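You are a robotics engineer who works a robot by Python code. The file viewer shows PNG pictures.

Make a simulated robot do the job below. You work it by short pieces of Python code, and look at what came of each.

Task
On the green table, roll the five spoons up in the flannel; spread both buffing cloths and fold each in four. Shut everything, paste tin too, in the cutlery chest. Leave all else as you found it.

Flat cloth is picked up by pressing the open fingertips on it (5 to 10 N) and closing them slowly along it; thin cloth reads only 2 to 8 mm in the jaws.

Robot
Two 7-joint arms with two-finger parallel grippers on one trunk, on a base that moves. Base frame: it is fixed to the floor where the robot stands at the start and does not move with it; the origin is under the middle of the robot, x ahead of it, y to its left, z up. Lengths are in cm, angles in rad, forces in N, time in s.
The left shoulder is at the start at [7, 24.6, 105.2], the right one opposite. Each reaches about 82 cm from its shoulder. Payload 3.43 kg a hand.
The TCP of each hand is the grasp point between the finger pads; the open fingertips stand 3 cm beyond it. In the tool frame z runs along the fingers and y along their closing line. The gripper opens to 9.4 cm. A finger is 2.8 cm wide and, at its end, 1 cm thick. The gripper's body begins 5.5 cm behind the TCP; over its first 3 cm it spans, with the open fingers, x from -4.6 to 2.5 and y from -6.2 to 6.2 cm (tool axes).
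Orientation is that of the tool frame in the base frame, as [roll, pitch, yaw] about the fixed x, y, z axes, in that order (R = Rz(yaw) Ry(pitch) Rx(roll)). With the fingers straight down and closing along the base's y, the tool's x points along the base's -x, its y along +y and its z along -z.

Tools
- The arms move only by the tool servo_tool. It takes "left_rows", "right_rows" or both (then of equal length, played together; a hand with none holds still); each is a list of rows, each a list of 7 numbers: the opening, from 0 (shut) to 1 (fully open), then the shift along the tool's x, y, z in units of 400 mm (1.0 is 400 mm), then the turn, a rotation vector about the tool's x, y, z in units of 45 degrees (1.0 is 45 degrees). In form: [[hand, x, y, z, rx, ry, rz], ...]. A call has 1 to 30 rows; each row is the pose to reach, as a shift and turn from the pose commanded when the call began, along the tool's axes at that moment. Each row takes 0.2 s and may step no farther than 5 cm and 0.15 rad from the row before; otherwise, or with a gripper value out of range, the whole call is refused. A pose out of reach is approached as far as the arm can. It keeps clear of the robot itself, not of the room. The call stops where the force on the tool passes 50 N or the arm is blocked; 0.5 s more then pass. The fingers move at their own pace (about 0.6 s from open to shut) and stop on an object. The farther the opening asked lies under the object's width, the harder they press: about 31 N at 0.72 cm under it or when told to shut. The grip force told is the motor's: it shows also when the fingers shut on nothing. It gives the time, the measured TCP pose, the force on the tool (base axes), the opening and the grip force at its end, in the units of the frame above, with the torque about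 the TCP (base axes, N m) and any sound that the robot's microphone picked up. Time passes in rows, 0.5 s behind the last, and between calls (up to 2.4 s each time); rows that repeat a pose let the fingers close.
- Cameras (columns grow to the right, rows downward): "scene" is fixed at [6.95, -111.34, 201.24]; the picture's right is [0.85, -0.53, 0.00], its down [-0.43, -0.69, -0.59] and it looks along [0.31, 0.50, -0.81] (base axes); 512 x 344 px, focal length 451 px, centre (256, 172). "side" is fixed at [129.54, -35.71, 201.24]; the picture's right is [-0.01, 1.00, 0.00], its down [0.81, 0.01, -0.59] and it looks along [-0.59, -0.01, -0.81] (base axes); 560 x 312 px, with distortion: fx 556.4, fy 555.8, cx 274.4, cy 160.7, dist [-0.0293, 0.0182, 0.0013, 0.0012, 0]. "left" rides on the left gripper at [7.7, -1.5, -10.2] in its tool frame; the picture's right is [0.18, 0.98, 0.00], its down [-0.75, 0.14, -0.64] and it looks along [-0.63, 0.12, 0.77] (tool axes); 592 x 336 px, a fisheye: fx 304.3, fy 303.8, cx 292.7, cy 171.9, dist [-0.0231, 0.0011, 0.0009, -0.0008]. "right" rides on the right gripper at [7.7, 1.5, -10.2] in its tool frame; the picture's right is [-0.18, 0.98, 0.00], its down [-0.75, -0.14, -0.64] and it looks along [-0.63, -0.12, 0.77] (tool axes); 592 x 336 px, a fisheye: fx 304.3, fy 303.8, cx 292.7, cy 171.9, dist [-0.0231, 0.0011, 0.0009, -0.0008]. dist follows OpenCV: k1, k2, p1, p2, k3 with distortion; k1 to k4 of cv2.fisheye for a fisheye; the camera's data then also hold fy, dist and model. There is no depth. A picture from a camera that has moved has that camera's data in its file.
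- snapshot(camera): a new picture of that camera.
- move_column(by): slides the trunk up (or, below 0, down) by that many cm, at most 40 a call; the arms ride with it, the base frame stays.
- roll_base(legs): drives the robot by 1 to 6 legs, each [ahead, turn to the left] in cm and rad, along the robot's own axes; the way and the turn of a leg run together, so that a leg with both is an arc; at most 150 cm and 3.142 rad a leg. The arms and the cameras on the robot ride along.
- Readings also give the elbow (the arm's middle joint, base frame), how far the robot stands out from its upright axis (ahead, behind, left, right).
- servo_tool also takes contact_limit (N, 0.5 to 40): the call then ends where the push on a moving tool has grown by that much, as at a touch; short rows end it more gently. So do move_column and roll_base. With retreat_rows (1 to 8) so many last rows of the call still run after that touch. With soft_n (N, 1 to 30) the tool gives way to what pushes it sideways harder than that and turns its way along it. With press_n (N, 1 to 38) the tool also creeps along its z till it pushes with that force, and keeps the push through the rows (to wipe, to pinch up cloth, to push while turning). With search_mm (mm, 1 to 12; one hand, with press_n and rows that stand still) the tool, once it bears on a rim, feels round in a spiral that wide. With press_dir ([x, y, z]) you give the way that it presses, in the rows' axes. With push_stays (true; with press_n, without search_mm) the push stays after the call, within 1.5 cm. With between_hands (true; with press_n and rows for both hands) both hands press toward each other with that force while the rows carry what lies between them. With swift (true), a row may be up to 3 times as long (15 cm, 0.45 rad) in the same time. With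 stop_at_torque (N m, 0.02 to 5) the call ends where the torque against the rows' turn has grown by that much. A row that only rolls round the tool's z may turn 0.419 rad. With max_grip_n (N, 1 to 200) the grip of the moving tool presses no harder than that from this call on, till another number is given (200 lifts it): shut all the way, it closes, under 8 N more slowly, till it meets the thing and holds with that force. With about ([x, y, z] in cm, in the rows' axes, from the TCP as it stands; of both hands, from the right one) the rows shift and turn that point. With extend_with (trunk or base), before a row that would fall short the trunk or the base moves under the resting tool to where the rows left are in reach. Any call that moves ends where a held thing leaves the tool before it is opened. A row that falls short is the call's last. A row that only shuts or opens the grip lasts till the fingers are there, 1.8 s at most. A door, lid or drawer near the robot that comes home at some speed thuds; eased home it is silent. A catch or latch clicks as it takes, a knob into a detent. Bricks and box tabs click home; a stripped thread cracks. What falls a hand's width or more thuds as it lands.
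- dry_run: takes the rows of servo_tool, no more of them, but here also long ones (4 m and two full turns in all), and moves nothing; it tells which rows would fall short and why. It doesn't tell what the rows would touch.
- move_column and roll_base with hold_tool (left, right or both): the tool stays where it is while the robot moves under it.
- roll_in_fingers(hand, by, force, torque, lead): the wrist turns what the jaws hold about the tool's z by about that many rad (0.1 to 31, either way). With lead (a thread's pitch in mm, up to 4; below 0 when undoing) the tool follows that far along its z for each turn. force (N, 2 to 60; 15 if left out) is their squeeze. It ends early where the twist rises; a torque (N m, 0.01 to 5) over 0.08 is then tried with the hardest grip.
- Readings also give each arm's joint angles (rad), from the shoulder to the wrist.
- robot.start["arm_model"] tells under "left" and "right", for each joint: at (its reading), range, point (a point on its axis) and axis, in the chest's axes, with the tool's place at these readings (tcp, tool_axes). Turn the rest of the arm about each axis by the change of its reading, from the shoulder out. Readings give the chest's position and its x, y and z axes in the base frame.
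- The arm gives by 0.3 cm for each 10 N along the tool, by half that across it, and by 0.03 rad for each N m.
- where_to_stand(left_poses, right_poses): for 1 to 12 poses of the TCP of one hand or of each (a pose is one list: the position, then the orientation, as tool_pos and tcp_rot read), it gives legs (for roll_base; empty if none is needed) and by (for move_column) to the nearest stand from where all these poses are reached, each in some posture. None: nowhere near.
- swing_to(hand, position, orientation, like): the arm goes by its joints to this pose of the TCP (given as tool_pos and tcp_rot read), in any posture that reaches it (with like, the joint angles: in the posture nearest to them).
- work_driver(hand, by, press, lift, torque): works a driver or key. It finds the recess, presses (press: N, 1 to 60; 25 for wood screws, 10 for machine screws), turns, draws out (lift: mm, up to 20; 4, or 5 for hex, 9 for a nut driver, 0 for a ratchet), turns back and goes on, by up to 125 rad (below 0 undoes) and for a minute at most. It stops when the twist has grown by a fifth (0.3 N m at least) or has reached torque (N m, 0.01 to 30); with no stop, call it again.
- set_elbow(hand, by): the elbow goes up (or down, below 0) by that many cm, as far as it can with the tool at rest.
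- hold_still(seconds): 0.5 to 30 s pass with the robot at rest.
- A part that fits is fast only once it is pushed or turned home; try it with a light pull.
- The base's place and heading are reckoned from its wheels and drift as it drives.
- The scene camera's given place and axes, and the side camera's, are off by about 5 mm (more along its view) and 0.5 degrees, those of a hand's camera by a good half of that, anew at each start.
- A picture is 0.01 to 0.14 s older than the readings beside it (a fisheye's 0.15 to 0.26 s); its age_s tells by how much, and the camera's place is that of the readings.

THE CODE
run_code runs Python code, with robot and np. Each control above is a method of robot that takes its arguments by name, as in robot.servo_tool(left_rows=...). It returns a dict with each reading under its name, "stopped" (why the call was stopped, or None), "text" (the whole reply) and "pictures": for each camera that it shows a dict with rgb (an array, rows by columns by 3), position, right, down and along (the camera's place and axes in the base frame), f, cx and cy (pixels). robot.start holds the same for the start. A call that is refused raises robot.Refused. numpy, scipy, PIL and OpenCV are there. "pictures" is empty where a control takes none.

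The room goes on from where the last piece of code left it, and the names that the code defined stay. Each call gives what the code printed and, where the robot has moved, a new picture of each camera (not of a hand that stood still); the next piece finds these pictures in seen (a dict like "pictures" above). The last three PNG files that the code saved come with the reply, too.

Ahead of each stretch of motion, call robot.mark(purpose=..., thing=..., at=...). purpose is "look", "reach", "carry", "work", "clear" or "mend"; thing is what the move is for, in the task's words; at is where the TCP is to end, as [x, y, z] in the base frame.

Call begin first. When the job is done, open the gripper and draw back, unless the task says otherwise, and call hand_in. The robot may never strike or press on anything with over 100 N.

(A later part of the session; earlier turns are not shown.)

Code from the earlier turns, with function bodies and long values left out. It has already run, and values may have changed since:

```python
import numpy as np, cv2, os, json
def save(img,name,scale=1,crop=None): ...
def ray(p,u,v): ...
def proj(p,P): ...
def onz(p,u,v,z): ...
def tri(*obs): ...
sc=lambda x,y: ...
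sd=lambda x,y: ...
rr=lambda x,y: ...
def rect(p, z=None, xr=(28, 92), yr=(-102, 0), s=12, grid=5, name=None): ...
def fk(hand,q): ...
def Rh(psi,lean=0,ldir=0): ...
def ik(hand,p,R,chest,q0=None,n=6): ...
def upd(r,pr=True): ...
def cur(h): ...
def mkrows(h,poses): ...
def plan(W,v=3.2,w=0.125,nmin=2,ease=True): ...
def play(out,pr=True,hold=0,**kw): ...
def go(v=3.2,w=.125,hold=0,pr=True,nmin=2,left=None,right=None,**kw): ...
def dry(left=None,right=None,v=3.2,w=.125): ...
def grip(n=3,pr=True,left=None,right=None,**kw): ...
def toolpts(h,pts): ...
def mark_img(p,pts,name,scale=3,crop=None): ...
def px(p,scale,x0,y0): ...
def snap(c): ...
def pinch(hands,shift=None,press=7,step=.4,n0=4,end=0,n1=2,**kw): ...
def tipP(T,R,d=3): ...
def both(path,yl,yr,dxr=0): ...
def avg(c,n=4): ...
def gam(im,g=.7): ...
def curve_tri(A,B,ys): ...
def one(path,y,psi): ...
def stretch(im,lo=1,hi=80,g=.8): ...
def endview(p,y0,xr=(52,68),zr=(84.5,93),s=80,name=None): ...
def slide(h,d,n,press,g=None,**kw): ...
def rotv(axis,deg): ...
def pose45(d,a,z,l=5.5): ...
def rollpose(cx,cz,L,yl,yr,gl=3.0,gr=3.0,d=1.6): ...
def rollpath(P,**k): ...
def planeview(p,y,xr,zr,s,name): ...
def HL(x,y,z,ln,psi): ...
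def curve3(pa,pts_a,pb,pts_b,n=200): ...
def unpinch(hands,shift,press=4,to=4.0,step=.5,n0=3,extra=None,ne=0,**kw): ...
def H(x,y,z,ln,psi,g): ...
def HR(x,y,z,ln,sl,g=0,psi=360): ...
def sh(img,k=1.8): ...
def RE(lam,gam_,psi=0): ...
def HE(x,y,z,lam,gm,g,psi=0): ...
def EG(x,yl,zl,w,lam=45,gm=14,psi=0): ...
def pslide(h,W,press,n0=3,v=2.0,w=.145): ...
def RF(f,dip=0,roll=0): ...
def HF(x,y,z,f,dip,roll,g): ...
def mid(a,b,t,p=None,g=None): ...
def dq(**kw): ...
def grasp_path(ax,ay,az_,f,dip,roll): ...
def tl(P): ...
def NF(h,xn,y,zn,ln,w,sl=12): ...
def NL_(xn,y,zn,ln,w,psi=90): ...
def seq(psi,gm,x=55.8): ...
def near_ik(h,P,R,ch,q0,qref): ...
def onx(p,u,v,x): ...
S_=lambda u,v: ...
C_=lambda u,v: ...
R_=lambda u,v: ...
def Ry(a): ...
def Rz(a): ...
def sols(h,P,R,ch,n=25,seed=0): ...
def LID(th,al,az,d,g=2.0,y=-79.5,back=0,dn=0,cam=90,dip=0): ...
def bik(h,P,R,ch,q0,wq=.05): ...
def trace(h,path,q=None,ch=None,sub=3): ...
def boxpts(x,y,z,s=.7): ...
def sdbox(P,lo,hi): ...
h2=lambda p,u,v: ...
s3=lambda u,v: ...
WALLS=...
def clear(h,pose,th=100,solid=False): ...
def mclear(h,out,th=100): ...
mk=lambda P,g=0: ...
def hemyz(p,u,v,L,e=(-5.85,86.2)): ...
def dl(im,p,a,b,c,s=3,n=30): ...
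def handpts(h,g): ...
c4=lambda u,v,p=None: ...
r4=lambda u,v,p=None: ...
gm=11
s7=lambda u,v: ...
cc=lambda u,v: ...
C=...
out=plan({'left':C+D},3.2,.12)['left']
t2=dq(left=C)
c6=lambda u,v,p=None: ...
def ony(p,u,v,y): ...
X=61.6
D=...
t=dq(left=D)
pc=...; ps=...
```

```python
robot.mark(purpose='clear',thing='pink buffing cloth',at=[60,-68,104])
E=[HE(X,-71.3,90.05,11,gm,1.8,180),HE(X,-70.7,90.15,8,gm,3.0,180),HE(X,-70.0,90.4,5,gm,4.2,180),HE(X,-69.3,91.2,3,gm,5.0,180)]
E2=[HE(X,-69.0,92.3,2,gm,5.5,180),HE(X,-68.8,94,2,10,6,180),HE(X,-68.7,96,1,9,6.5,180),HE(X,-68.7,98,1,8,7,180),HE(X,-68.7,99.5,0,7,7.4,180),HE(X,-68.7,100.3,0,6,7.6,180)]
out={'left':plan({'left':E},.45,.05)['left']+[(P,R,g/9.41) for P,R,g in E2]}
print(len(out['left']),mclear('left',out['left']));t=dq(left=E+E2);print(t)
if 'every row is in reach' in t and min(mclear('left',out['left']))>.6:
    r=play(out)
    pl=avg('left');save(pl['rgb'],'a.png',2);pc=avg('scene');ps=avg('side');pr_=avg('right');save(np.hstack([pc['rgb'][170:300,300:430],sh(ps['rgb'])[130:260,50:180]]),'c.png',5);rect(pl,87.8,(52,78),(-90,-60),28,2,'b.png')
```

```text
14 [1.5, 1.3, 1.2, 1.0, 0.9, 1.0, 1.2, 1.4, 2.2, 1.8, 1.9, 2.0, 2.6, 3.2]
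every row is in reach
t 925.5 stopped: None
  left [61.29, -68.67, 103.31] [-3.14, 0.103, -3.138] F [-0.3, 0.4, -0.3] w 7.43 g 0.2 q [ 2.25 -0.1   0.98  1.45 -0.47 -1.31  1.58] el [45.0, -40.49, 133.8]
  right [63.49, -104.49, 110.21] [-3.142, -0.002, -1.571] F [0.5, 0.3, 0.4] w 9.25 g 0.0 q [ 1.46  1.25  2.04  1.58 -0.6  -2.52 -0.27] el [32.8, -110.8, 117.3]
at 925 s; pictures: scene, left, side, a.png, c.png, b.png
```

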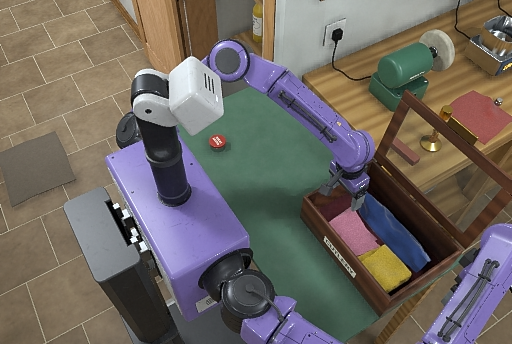

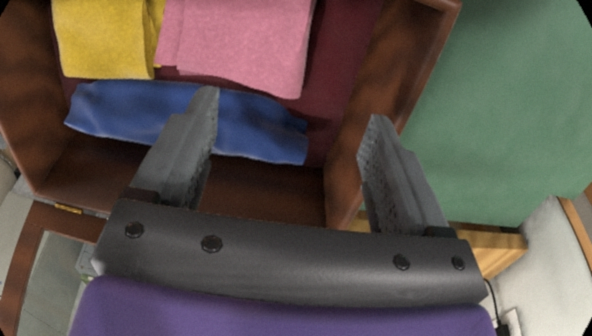

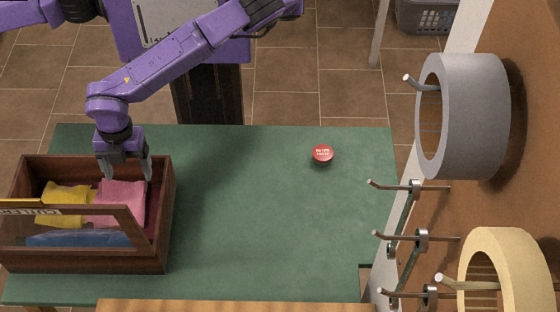

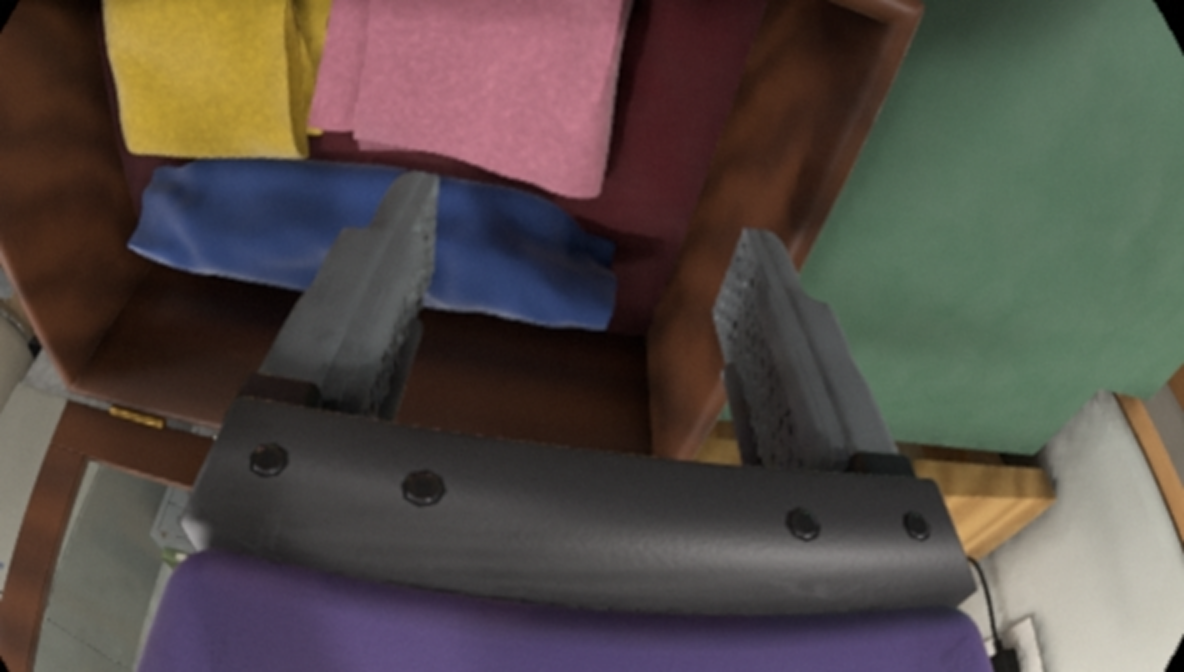

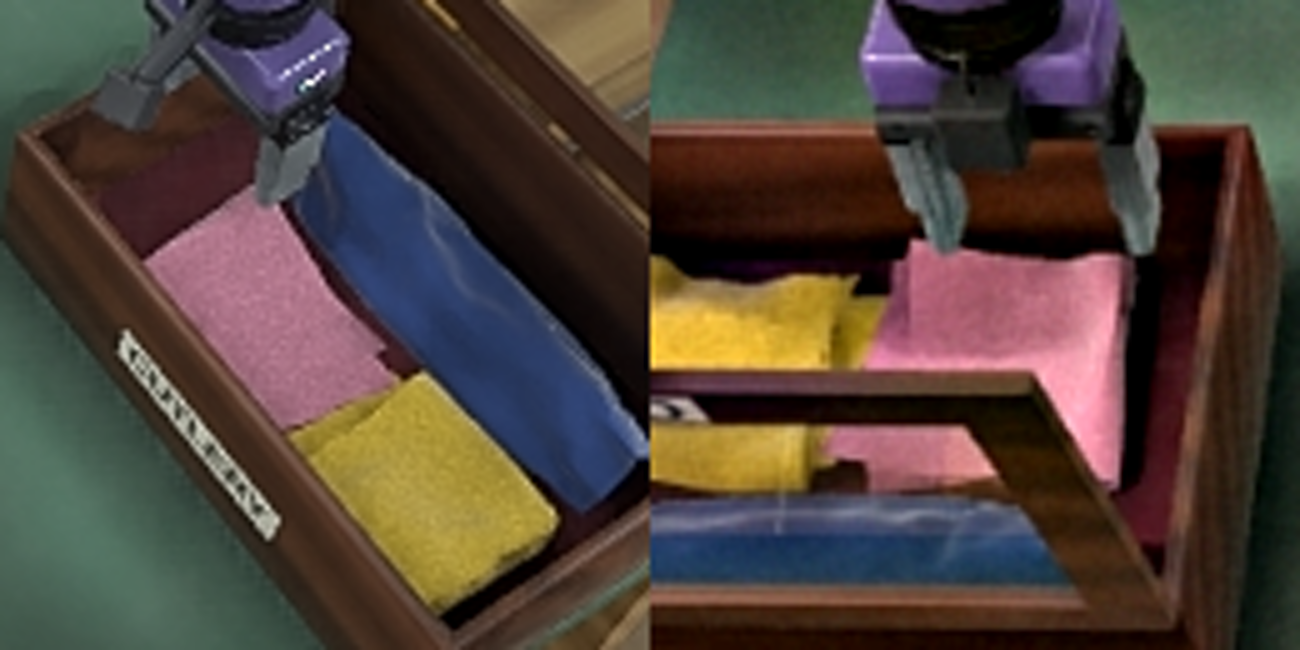

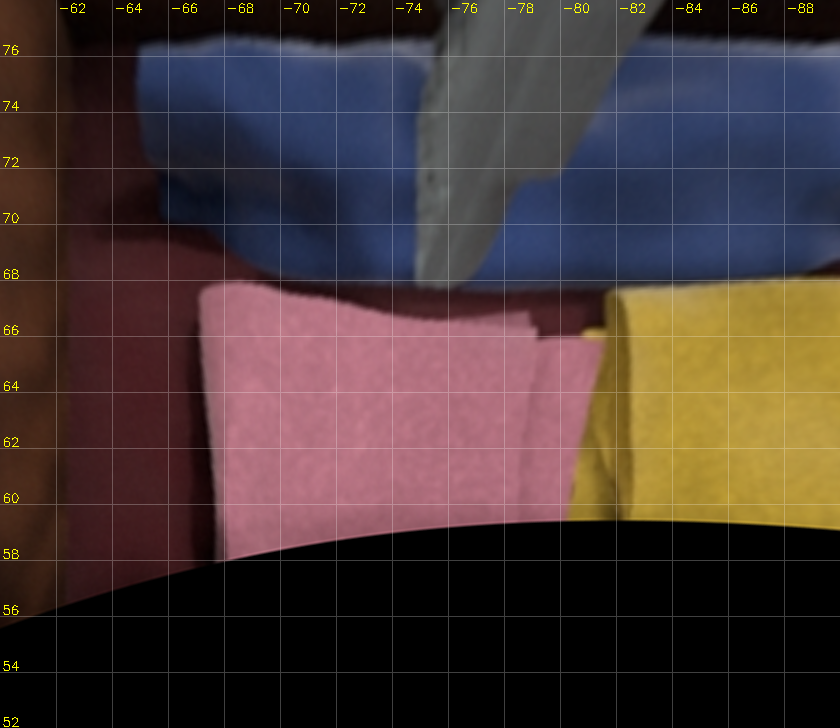

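```python
plP2=pl;pcP2=pc;psP2=ps
print('fold edge',[onz(*h2(pl,u,v),88.2).round(2) for u,v in[(630,5),(615,90),(603,190)]],'wall foot',[onz(*h2(pl,u,v),87.2).round(2) for u,v in[(765,5),(718,130),(660,300)]],'wall top',[onz(*h2(pl,u,v),97.45).round(2) for u,v in[(887,25),(820,180)]])
Lw=[H(59.5,-60,102.6,0,180,7.6),H(53,-42,101,6,180,7.6),H(47.3,-28,96,10,180,7.6),H(46.0,-24.8,92.5,10,180,7.6)]
out=plan({'left':Lw},4.0,.14)['left'];print(mclear('left',out));t=dq(left=Lw,v=4.0);print(t)
if 'every row is in reach' in t and min(mclear('left',out))>2:
    robot.mark(purpose='reach',thing='paste tin',at=[46.5,-24.8,89.8])
    r=go(left=Lw,v=4.0,w=.14)
    pl=avg('left');save(pl['rgb'],'a.png',2);rect(pl,89.2,(40,52),(-31,-19),60,1,'b.png');ps=avg('side');pc=avg('scene')
    rect(pc,87.8,(52,79),(-97,-60),24,2,'c.png')
```

```text
fold edge [array([ 58.04, -67.79,  88.2 ]), array([ 61.92, -67.58,  88.2 ]), array([ 67.  , -67.05,  88.2 ])] wall foot [array([ 56.75, -62.21,  87.2 ]), array([ 63.17, -62.43,  87.2 ]), array([ 73.95, -62.33,  87.2 ])] wall top [array([ 54.41, -62.  ,  97.45]), array([ 59.61, -62.01,  97.45])]
[3.4, 4.8, 5.4, 5.0, 6.2, 8.9, 12.1, 15.4, 18.8, 22.1, 25.4, 28.0, 29.6, 30.4]
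every row is in reach
t 928.8 stopped: None
  left [46.66, -24.77, 95.55] [-3.142, -0.176, 3.14] F [-0.3, -0.4, 0.7] w 7.43 g 0.1 q [ 2.61  1.78  0.48  2.34 -0.82 -2.24  1.49] el [22.1, -6.2, 112.1]
  right [63.48, -104.47, 110.22] [-3.142, -0.002, -1.571] F [0.3, 0.0, 0.2] w 9.25 g 0.0 q [ 1.46  1.25  2.05  1.58 -0.61 -2.52 -0.27] el [32.7, -110.9, 117.4]
at 929 s; pictures: scene, left, side, a.png, b.png, c.png
```

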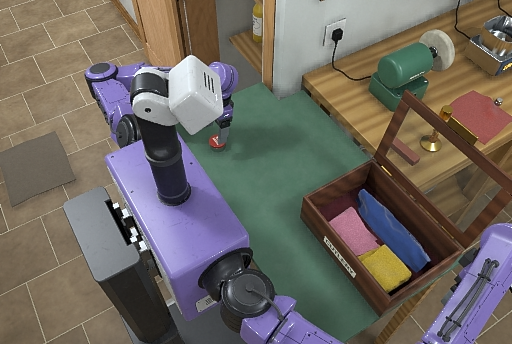

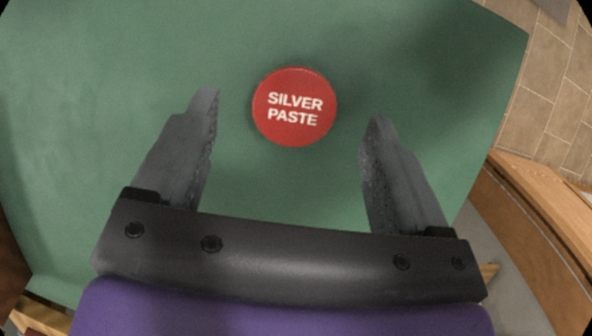

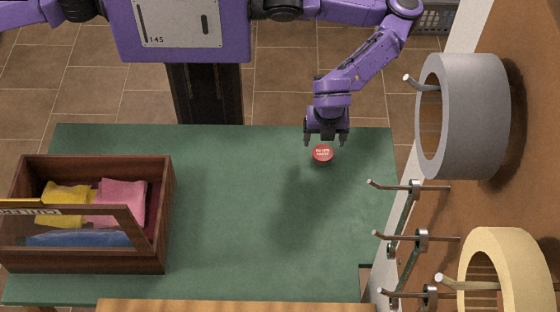

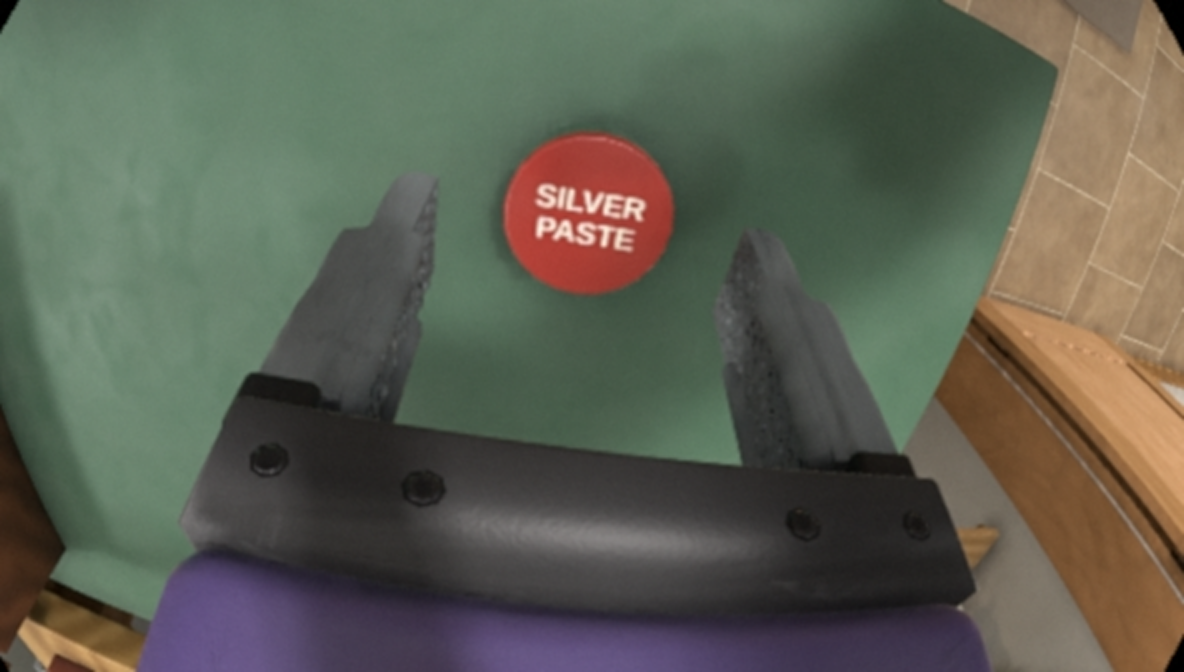

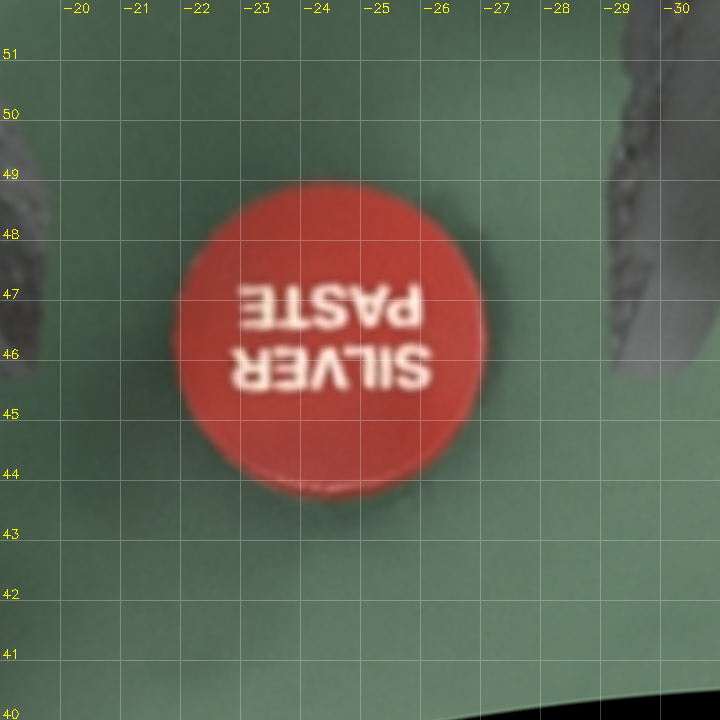

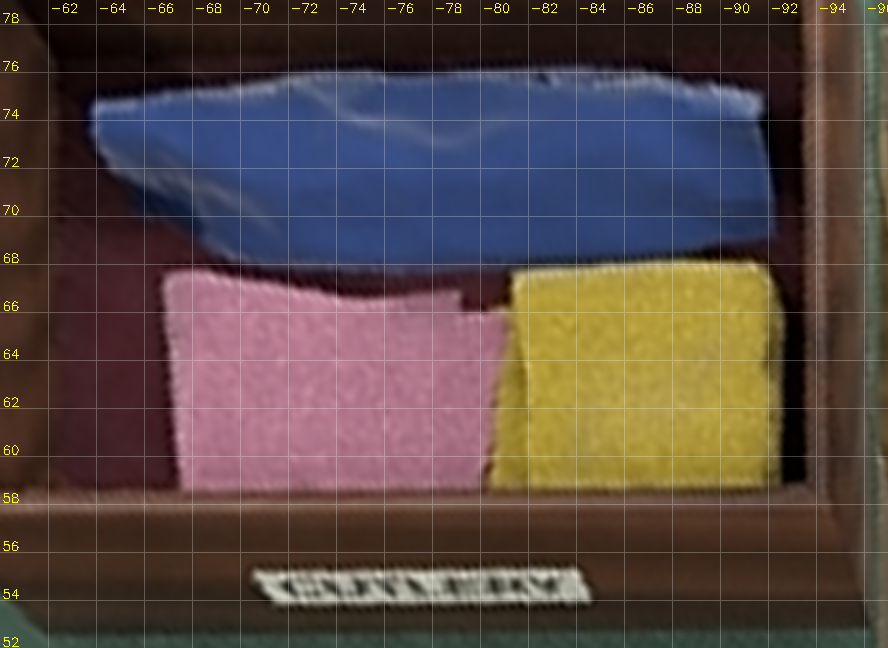

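```python
def HT(x,y,z,psi,g): 
    R=Rh(psi,10,psi-180);return (tipP([x,y,z],R),R,g)
G=[HT(46.3,-24.55,89.5,180,7.4),HT(46.2,-24.5,86.75,180,7.0)]
C=[HT(46.8,-25,90,178,0),HT(49.5,-31,96,160,0),HT(55,-46,102.5,125,0),HT(60,-60,103,96,0),HT(61.2,-65.3,99.5,90,0),HT(61.2,-65.4,93,90,0)]
D=[HT(61.2,-64.95,90.8,90,0),HT(61.2,-64.8,89.5,90,0),HT(61.2,-64.8,87.7,90,0)]
t=dq(left=G+C+D);print(t);print(clear('left',(D[-1][0],D[-1][1],7.0)))
if 'every row is in reach' in t:
    out=plan({'left':G},1.4,.1);out['left']+=[(G[-1][0],G[-1][1],0)]
    r=play(out,max_grip_n=16)
    pl=avg('left');save(pl['rgb'],'a.png',2);rect(pl,89.2,(40,52),(-31,-19),60,1,'b.png')
```

```text
every row is in reach
{'fing': (1.2, 11.6, 31.5), 'body': (0.9, 10.5, 28.3), 'rear': (1.0, 10.5, 20.2), 'cam': (3.0, 16.6, 29.9)}
t 931.4 stopped: None
  left [46.73, -24.44, 89.69] [-3.14, -0.173, 3.14] F [-0.6, -0.1, 1.4] w 5.31 g 14.8 q [ 2.64  1.81  0.28  2.3  -1.09 -2.06  1.35] el [21.6, -6.5, 110.5]
  right [63.48, -104.49, 110.21] [-3.142, -0.002, -1.571] F [0.3, -0.2, 0.2] w 9.25 g 0.1 q [ 1.46  1.25  2.05  1.58 -0.61 -2.52 -0.27] el [32.8, -110.8, 117.3]
at 931 s; pictures: scene, left, side, a.png, b.png
```

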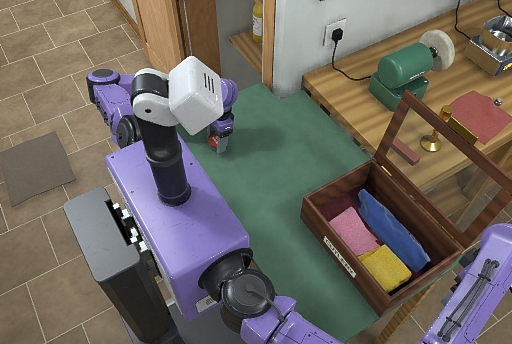

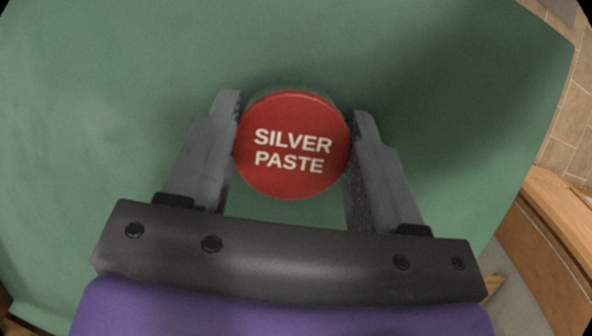

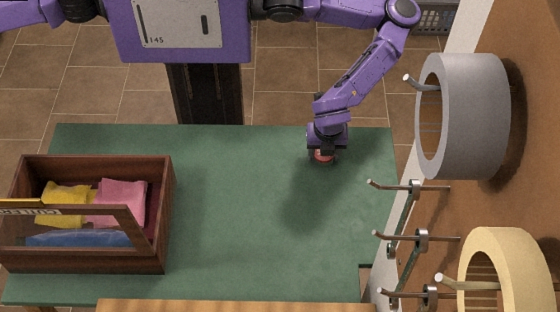

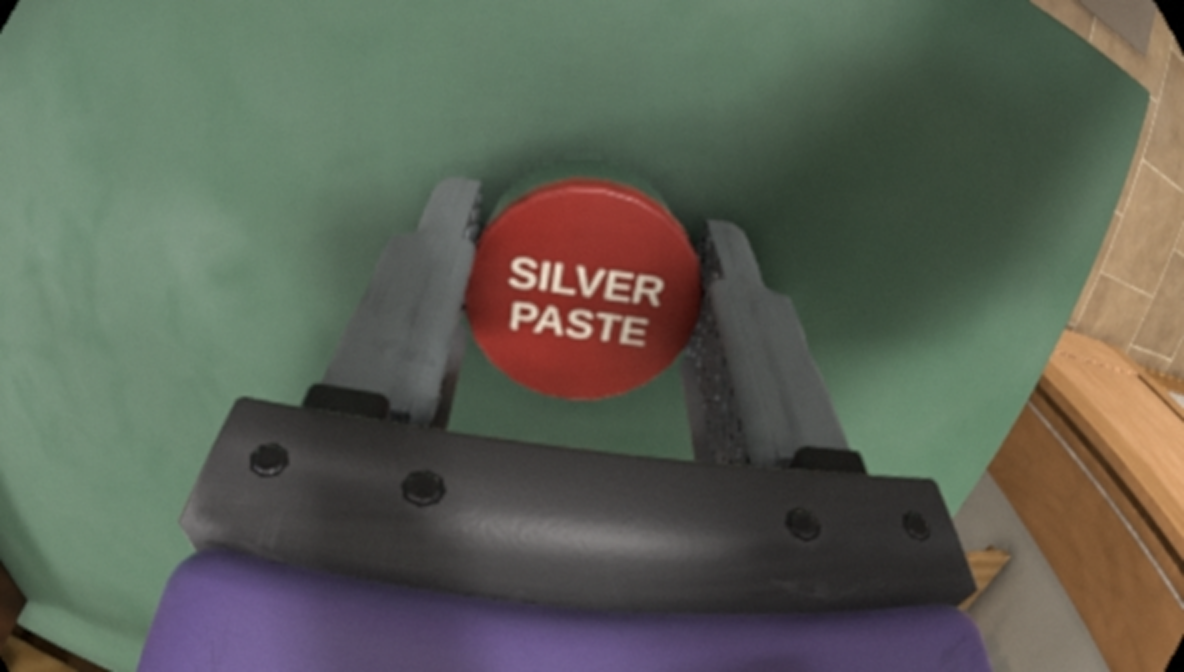

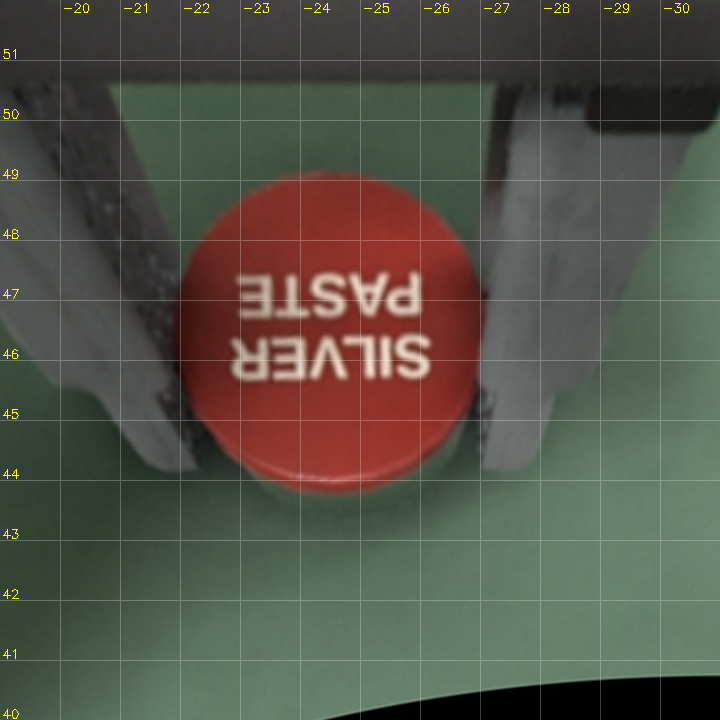

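```python
out=plan({'left':C},3.6,.14)['left'];mc=mclear('left',[(P,R,5.3/9.41) for P,R,g in out]);print(mc)
print([round(float(min(sdbox(np.array([P+3*R[:,2]+[2.65*np.cos(a),2.65*np.sin(a),-.7] for a in np.arange(0,6.3,.3)]),*b).min() for b in WALLS)),1) for P,R,g in out])
t=dq(left=C,v=3.6,w=.14);print(t)
if 'every row is in reach' in t and min(mc)>1:
    robot.mark(purpose='carry',thing='paste tin',at=[61.2,-65.2,90.8])
    r=go(left=C,v=3.6,w=.14)
    pl=avg('left');save(pl['rgb'],'a.png',2);ps=avg('side');pc=avg('scene');save(np.hstack([pc['rgb'][150:280,290:420],sh(ps['rgb'])[130:260,70:200]]),'b.png',5)
    save(np.hstack([rect(pl,95.45,(52,72),(-72,-58),36,1),rect(pl,88.2,(52,72),(-72,-58),36,1)]),'c.png')
```

```text
[30.4, 29.2, 26.6, 23.7, 21.3, 19.1, 17.3, 15.8, 13.5, 10.8, 8.4, 6.4, 5.4, 4.9, 3.3, 1.8, 1.8, 1.8]
[34.7, 33.7, 31.3, 28.4, 25.6, 22.6, 19.7, 16.8, 13.9, 11.0, 8.1, 5.8, 4.8, 4.4, 2.1, 0.5, 0.6, 0.6]
every row is in reach
t 935.6 stopped: None
  left [61.2, -65.98, 95.83] [3.14, -0.178, 1.573] F [-0.6, 0.3, -0.7] w 5.31 g 14.5 q [ 1.88 -0.06  1.15  1.36 -0.7  -1.68  0.24] el [49.6, -39.5, 124.6]
  right [63.5, -104.51, 110.2] [-3.142, -0.002, -1.571] F [0.3, 0.1, 0.2] w 9.25 g 0.1 q [ 1.46  1.25  2.05  1.58 -0.6  -2.53 -0.26] el [32.8, -110.8, 117.2]
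at 936 s; pictures: scene, left, side, a.png, b.png, c.png
```

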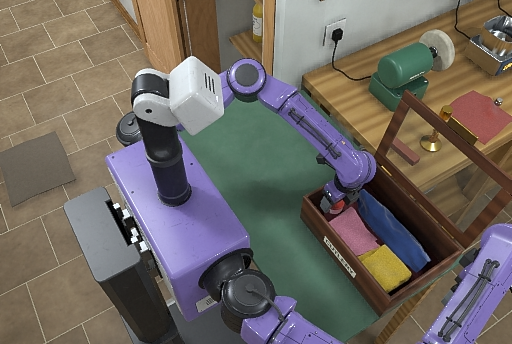

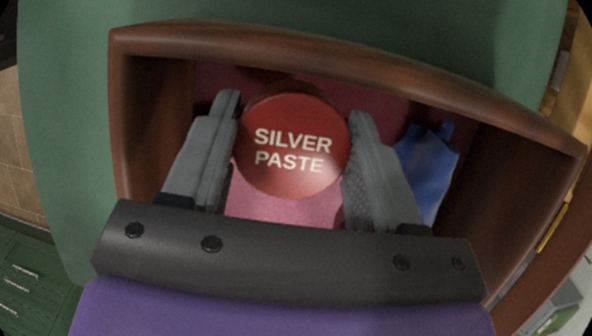

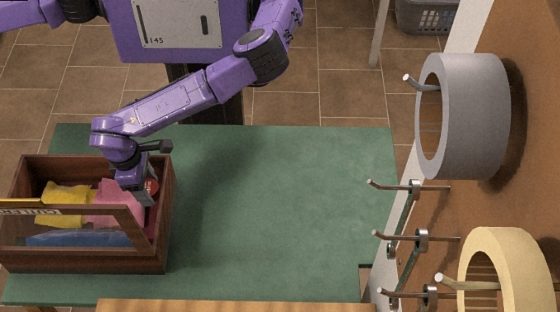

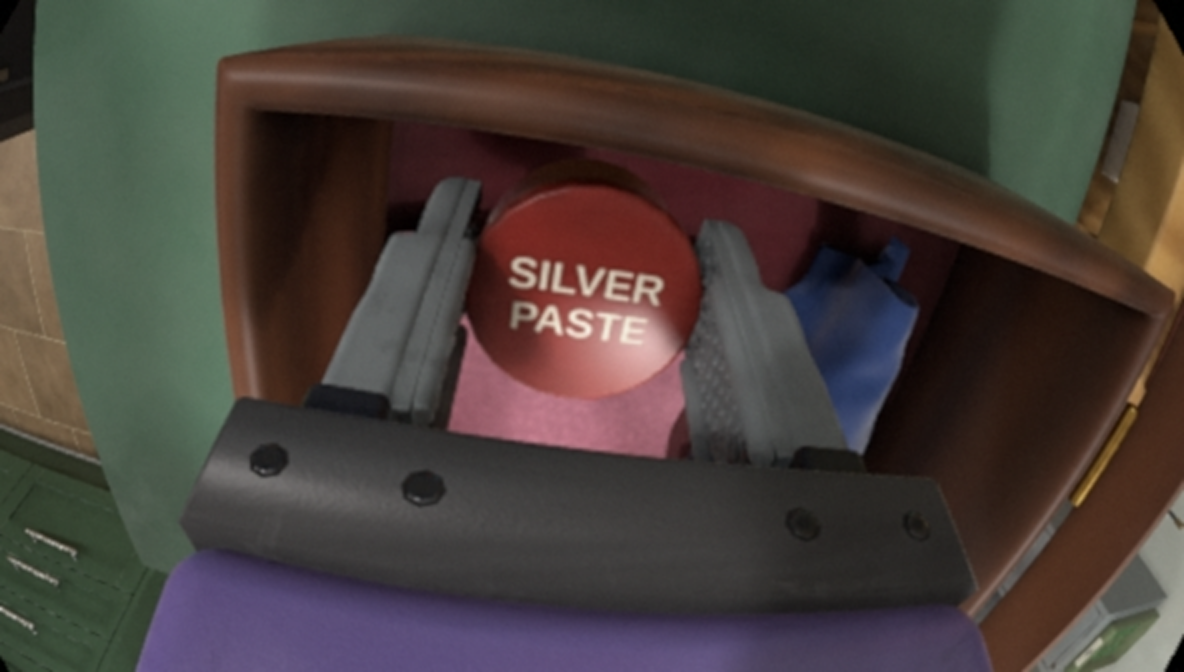

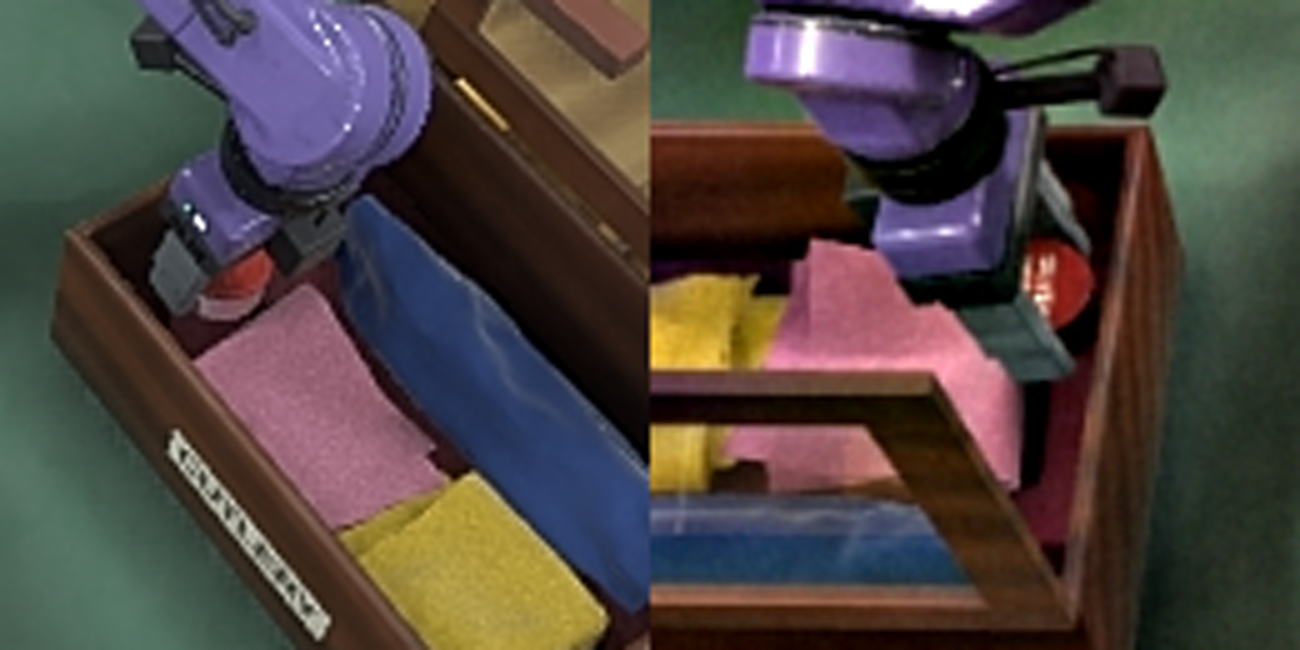

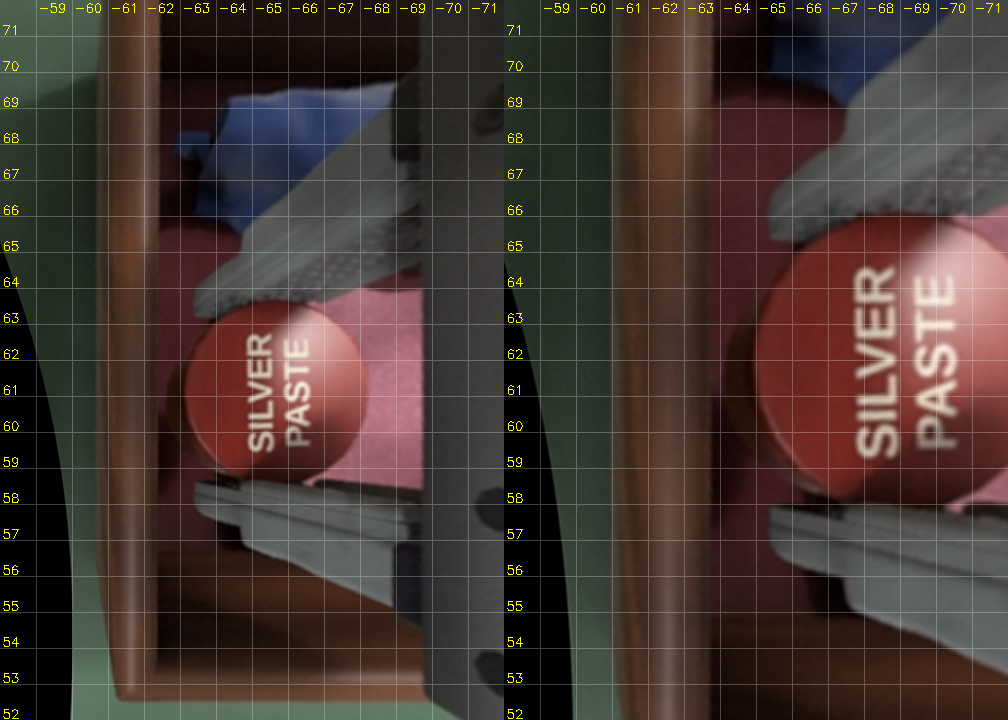

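```python
D=[HT(61.2,-64.85,91.4,90,0),HT(61.2,-64.62,90.0,90,0),HT(61.2,-64.62,87.55,90,0)]
r=go(left=D,v=.5,contact_limit=4)
P,R=cur('left');print('tip',(P+3*R[:,2]).round(2))
pl=avg('left');save(pl['rgb'],'a.png',2);ps=avg('side');pc=avg('scene');save(np.hstack([pc['rgb'][150:280,290:420],sh(ps['rgb'])[130:260,70:200]]),'b.png',5)
```

```text
t 938.7 stopped: None
  left [61.19, -65.13, 90.5] [-3.138, -0.173, 1.573] F [-0.9, 0.3, -0.1] w 5.31 g 14.1 q [ 1.78 -0.05  1.09  1.36 -0.82 -1.58  0.21] el [50.2, -39.3, 121.9]
  right [63.48, -104.52, 110.2] [-3.142, -0.002, -1.571] F [0.1, 0.2, 0.0] w 9.25 g 0.2 q [ 1.46  1.25  2.05  1.58 -0.6  -2.53 -0.27] el [32.8, -110.8, 117.2]
tip [ 61.18 -64.61  87.54]
at 939 s; pictures: scene, left, side, a.png, b.png
```

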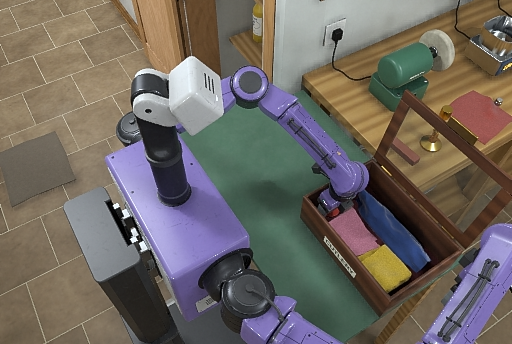

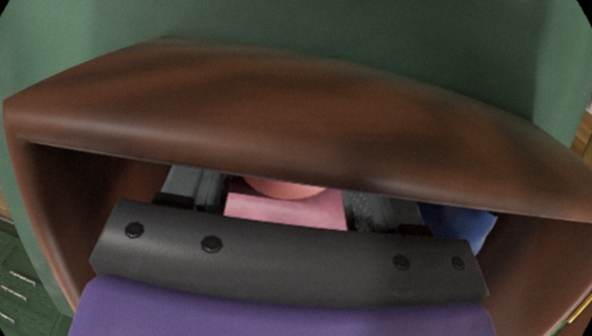

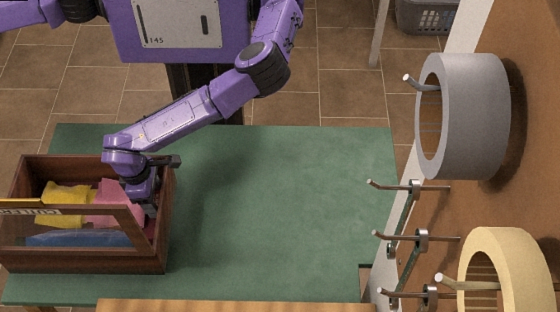

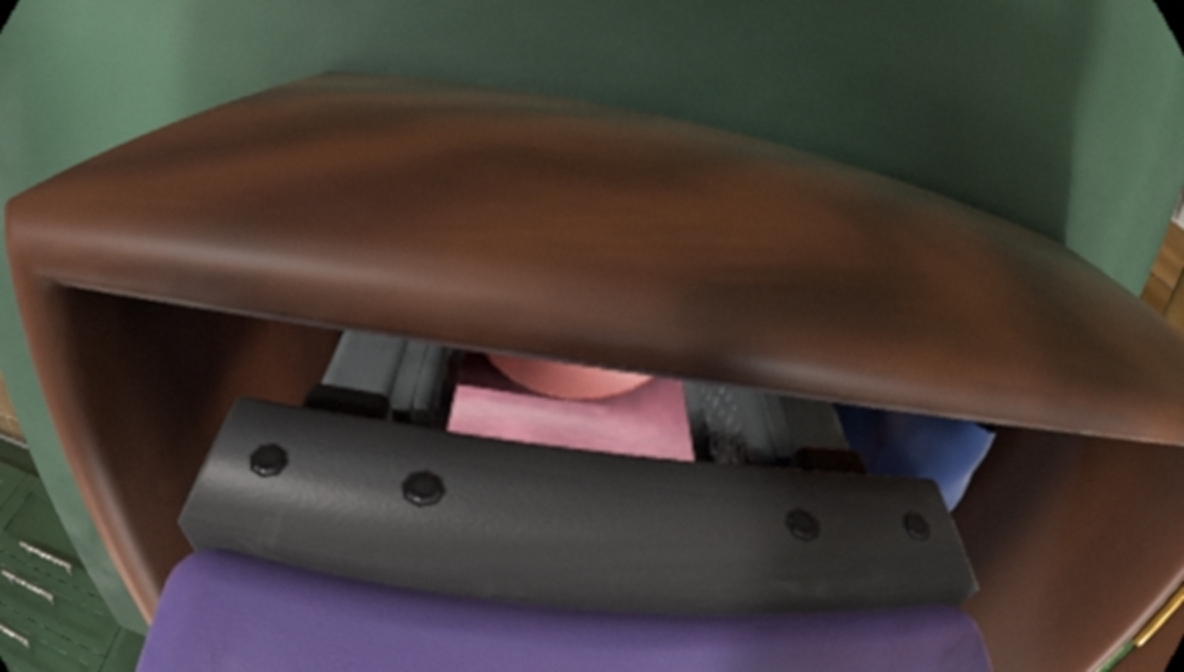

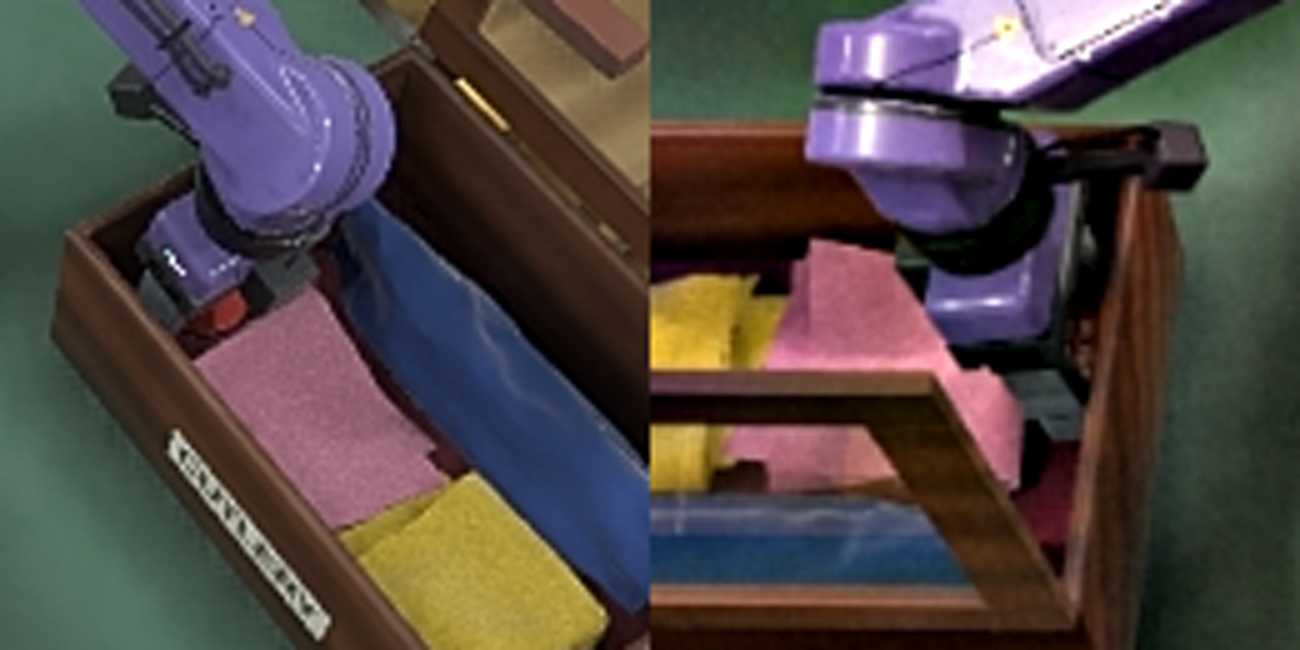

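```python
robot.mark(purpose='clear',thing='paste tin',at=[60,-64,106])
seqs=[(-64.62,87.45,0),(-64.62,87.45,6.2),(-64.62,87.5,7.0),(-64.65,87.7,7.1),(-64.75,88.4,7.1),(-64.9,89.6,7.1),(-65.1,91.3,7.1),(-65.3,93.5,7.1),(-65.5,96,7.1),(-65.6,98.5,7.1),(-65.6,100.8,7.1),(-65.6,102.3,7.1),(-65.6,103,7.1)]
out={'left':[HT(61.2,y,z,90,g/9.41) for y,z,g in seqs]};print(mclear('left',out['left']))
r=play(out)
pl=avg('left');save(pl['rgb'],'a.png',2);ps=avg('side');pc=avg('scene');save(np.hstack([pc['rgb'][170:310,295:445],sh(ps['rgb'])[140:280,20:180]]),'b.png',4.5)
rect(pl,88,(52,79),(-97,-60),26,2,'c.png')
```

```text
[0.9, 0.9, 0.9, 0.9, 0.9, 0.9, 1.5, 1.7, 1.9, 2.4, 4.0, 5.3, 5.9]
t 942.1 stopped: None
  left [61.17, -66.17, 105.96] [3.14, -0.178, 1.566] F [-0.8, 0.6, 0.2] w 7.02 g 0.0 q [ 2.05 -0.04  1.23  1.32 -0.47 -1.87  0.26] el [47.8, -39.1, 129.7]
  right [63.48, -104.51, 110.2] [-3.142, -0.002, -1.571] F [0.5, 0.2, 0.0] w 9.25 g 0.0 q [ 1.46  1.25  2.05  1.58 -0.61 -2.52 -0.27] el [32.8, -110.8, 117.3]
at 942 s; pictures: scene, left, side, a.png, b.png, c.png
```

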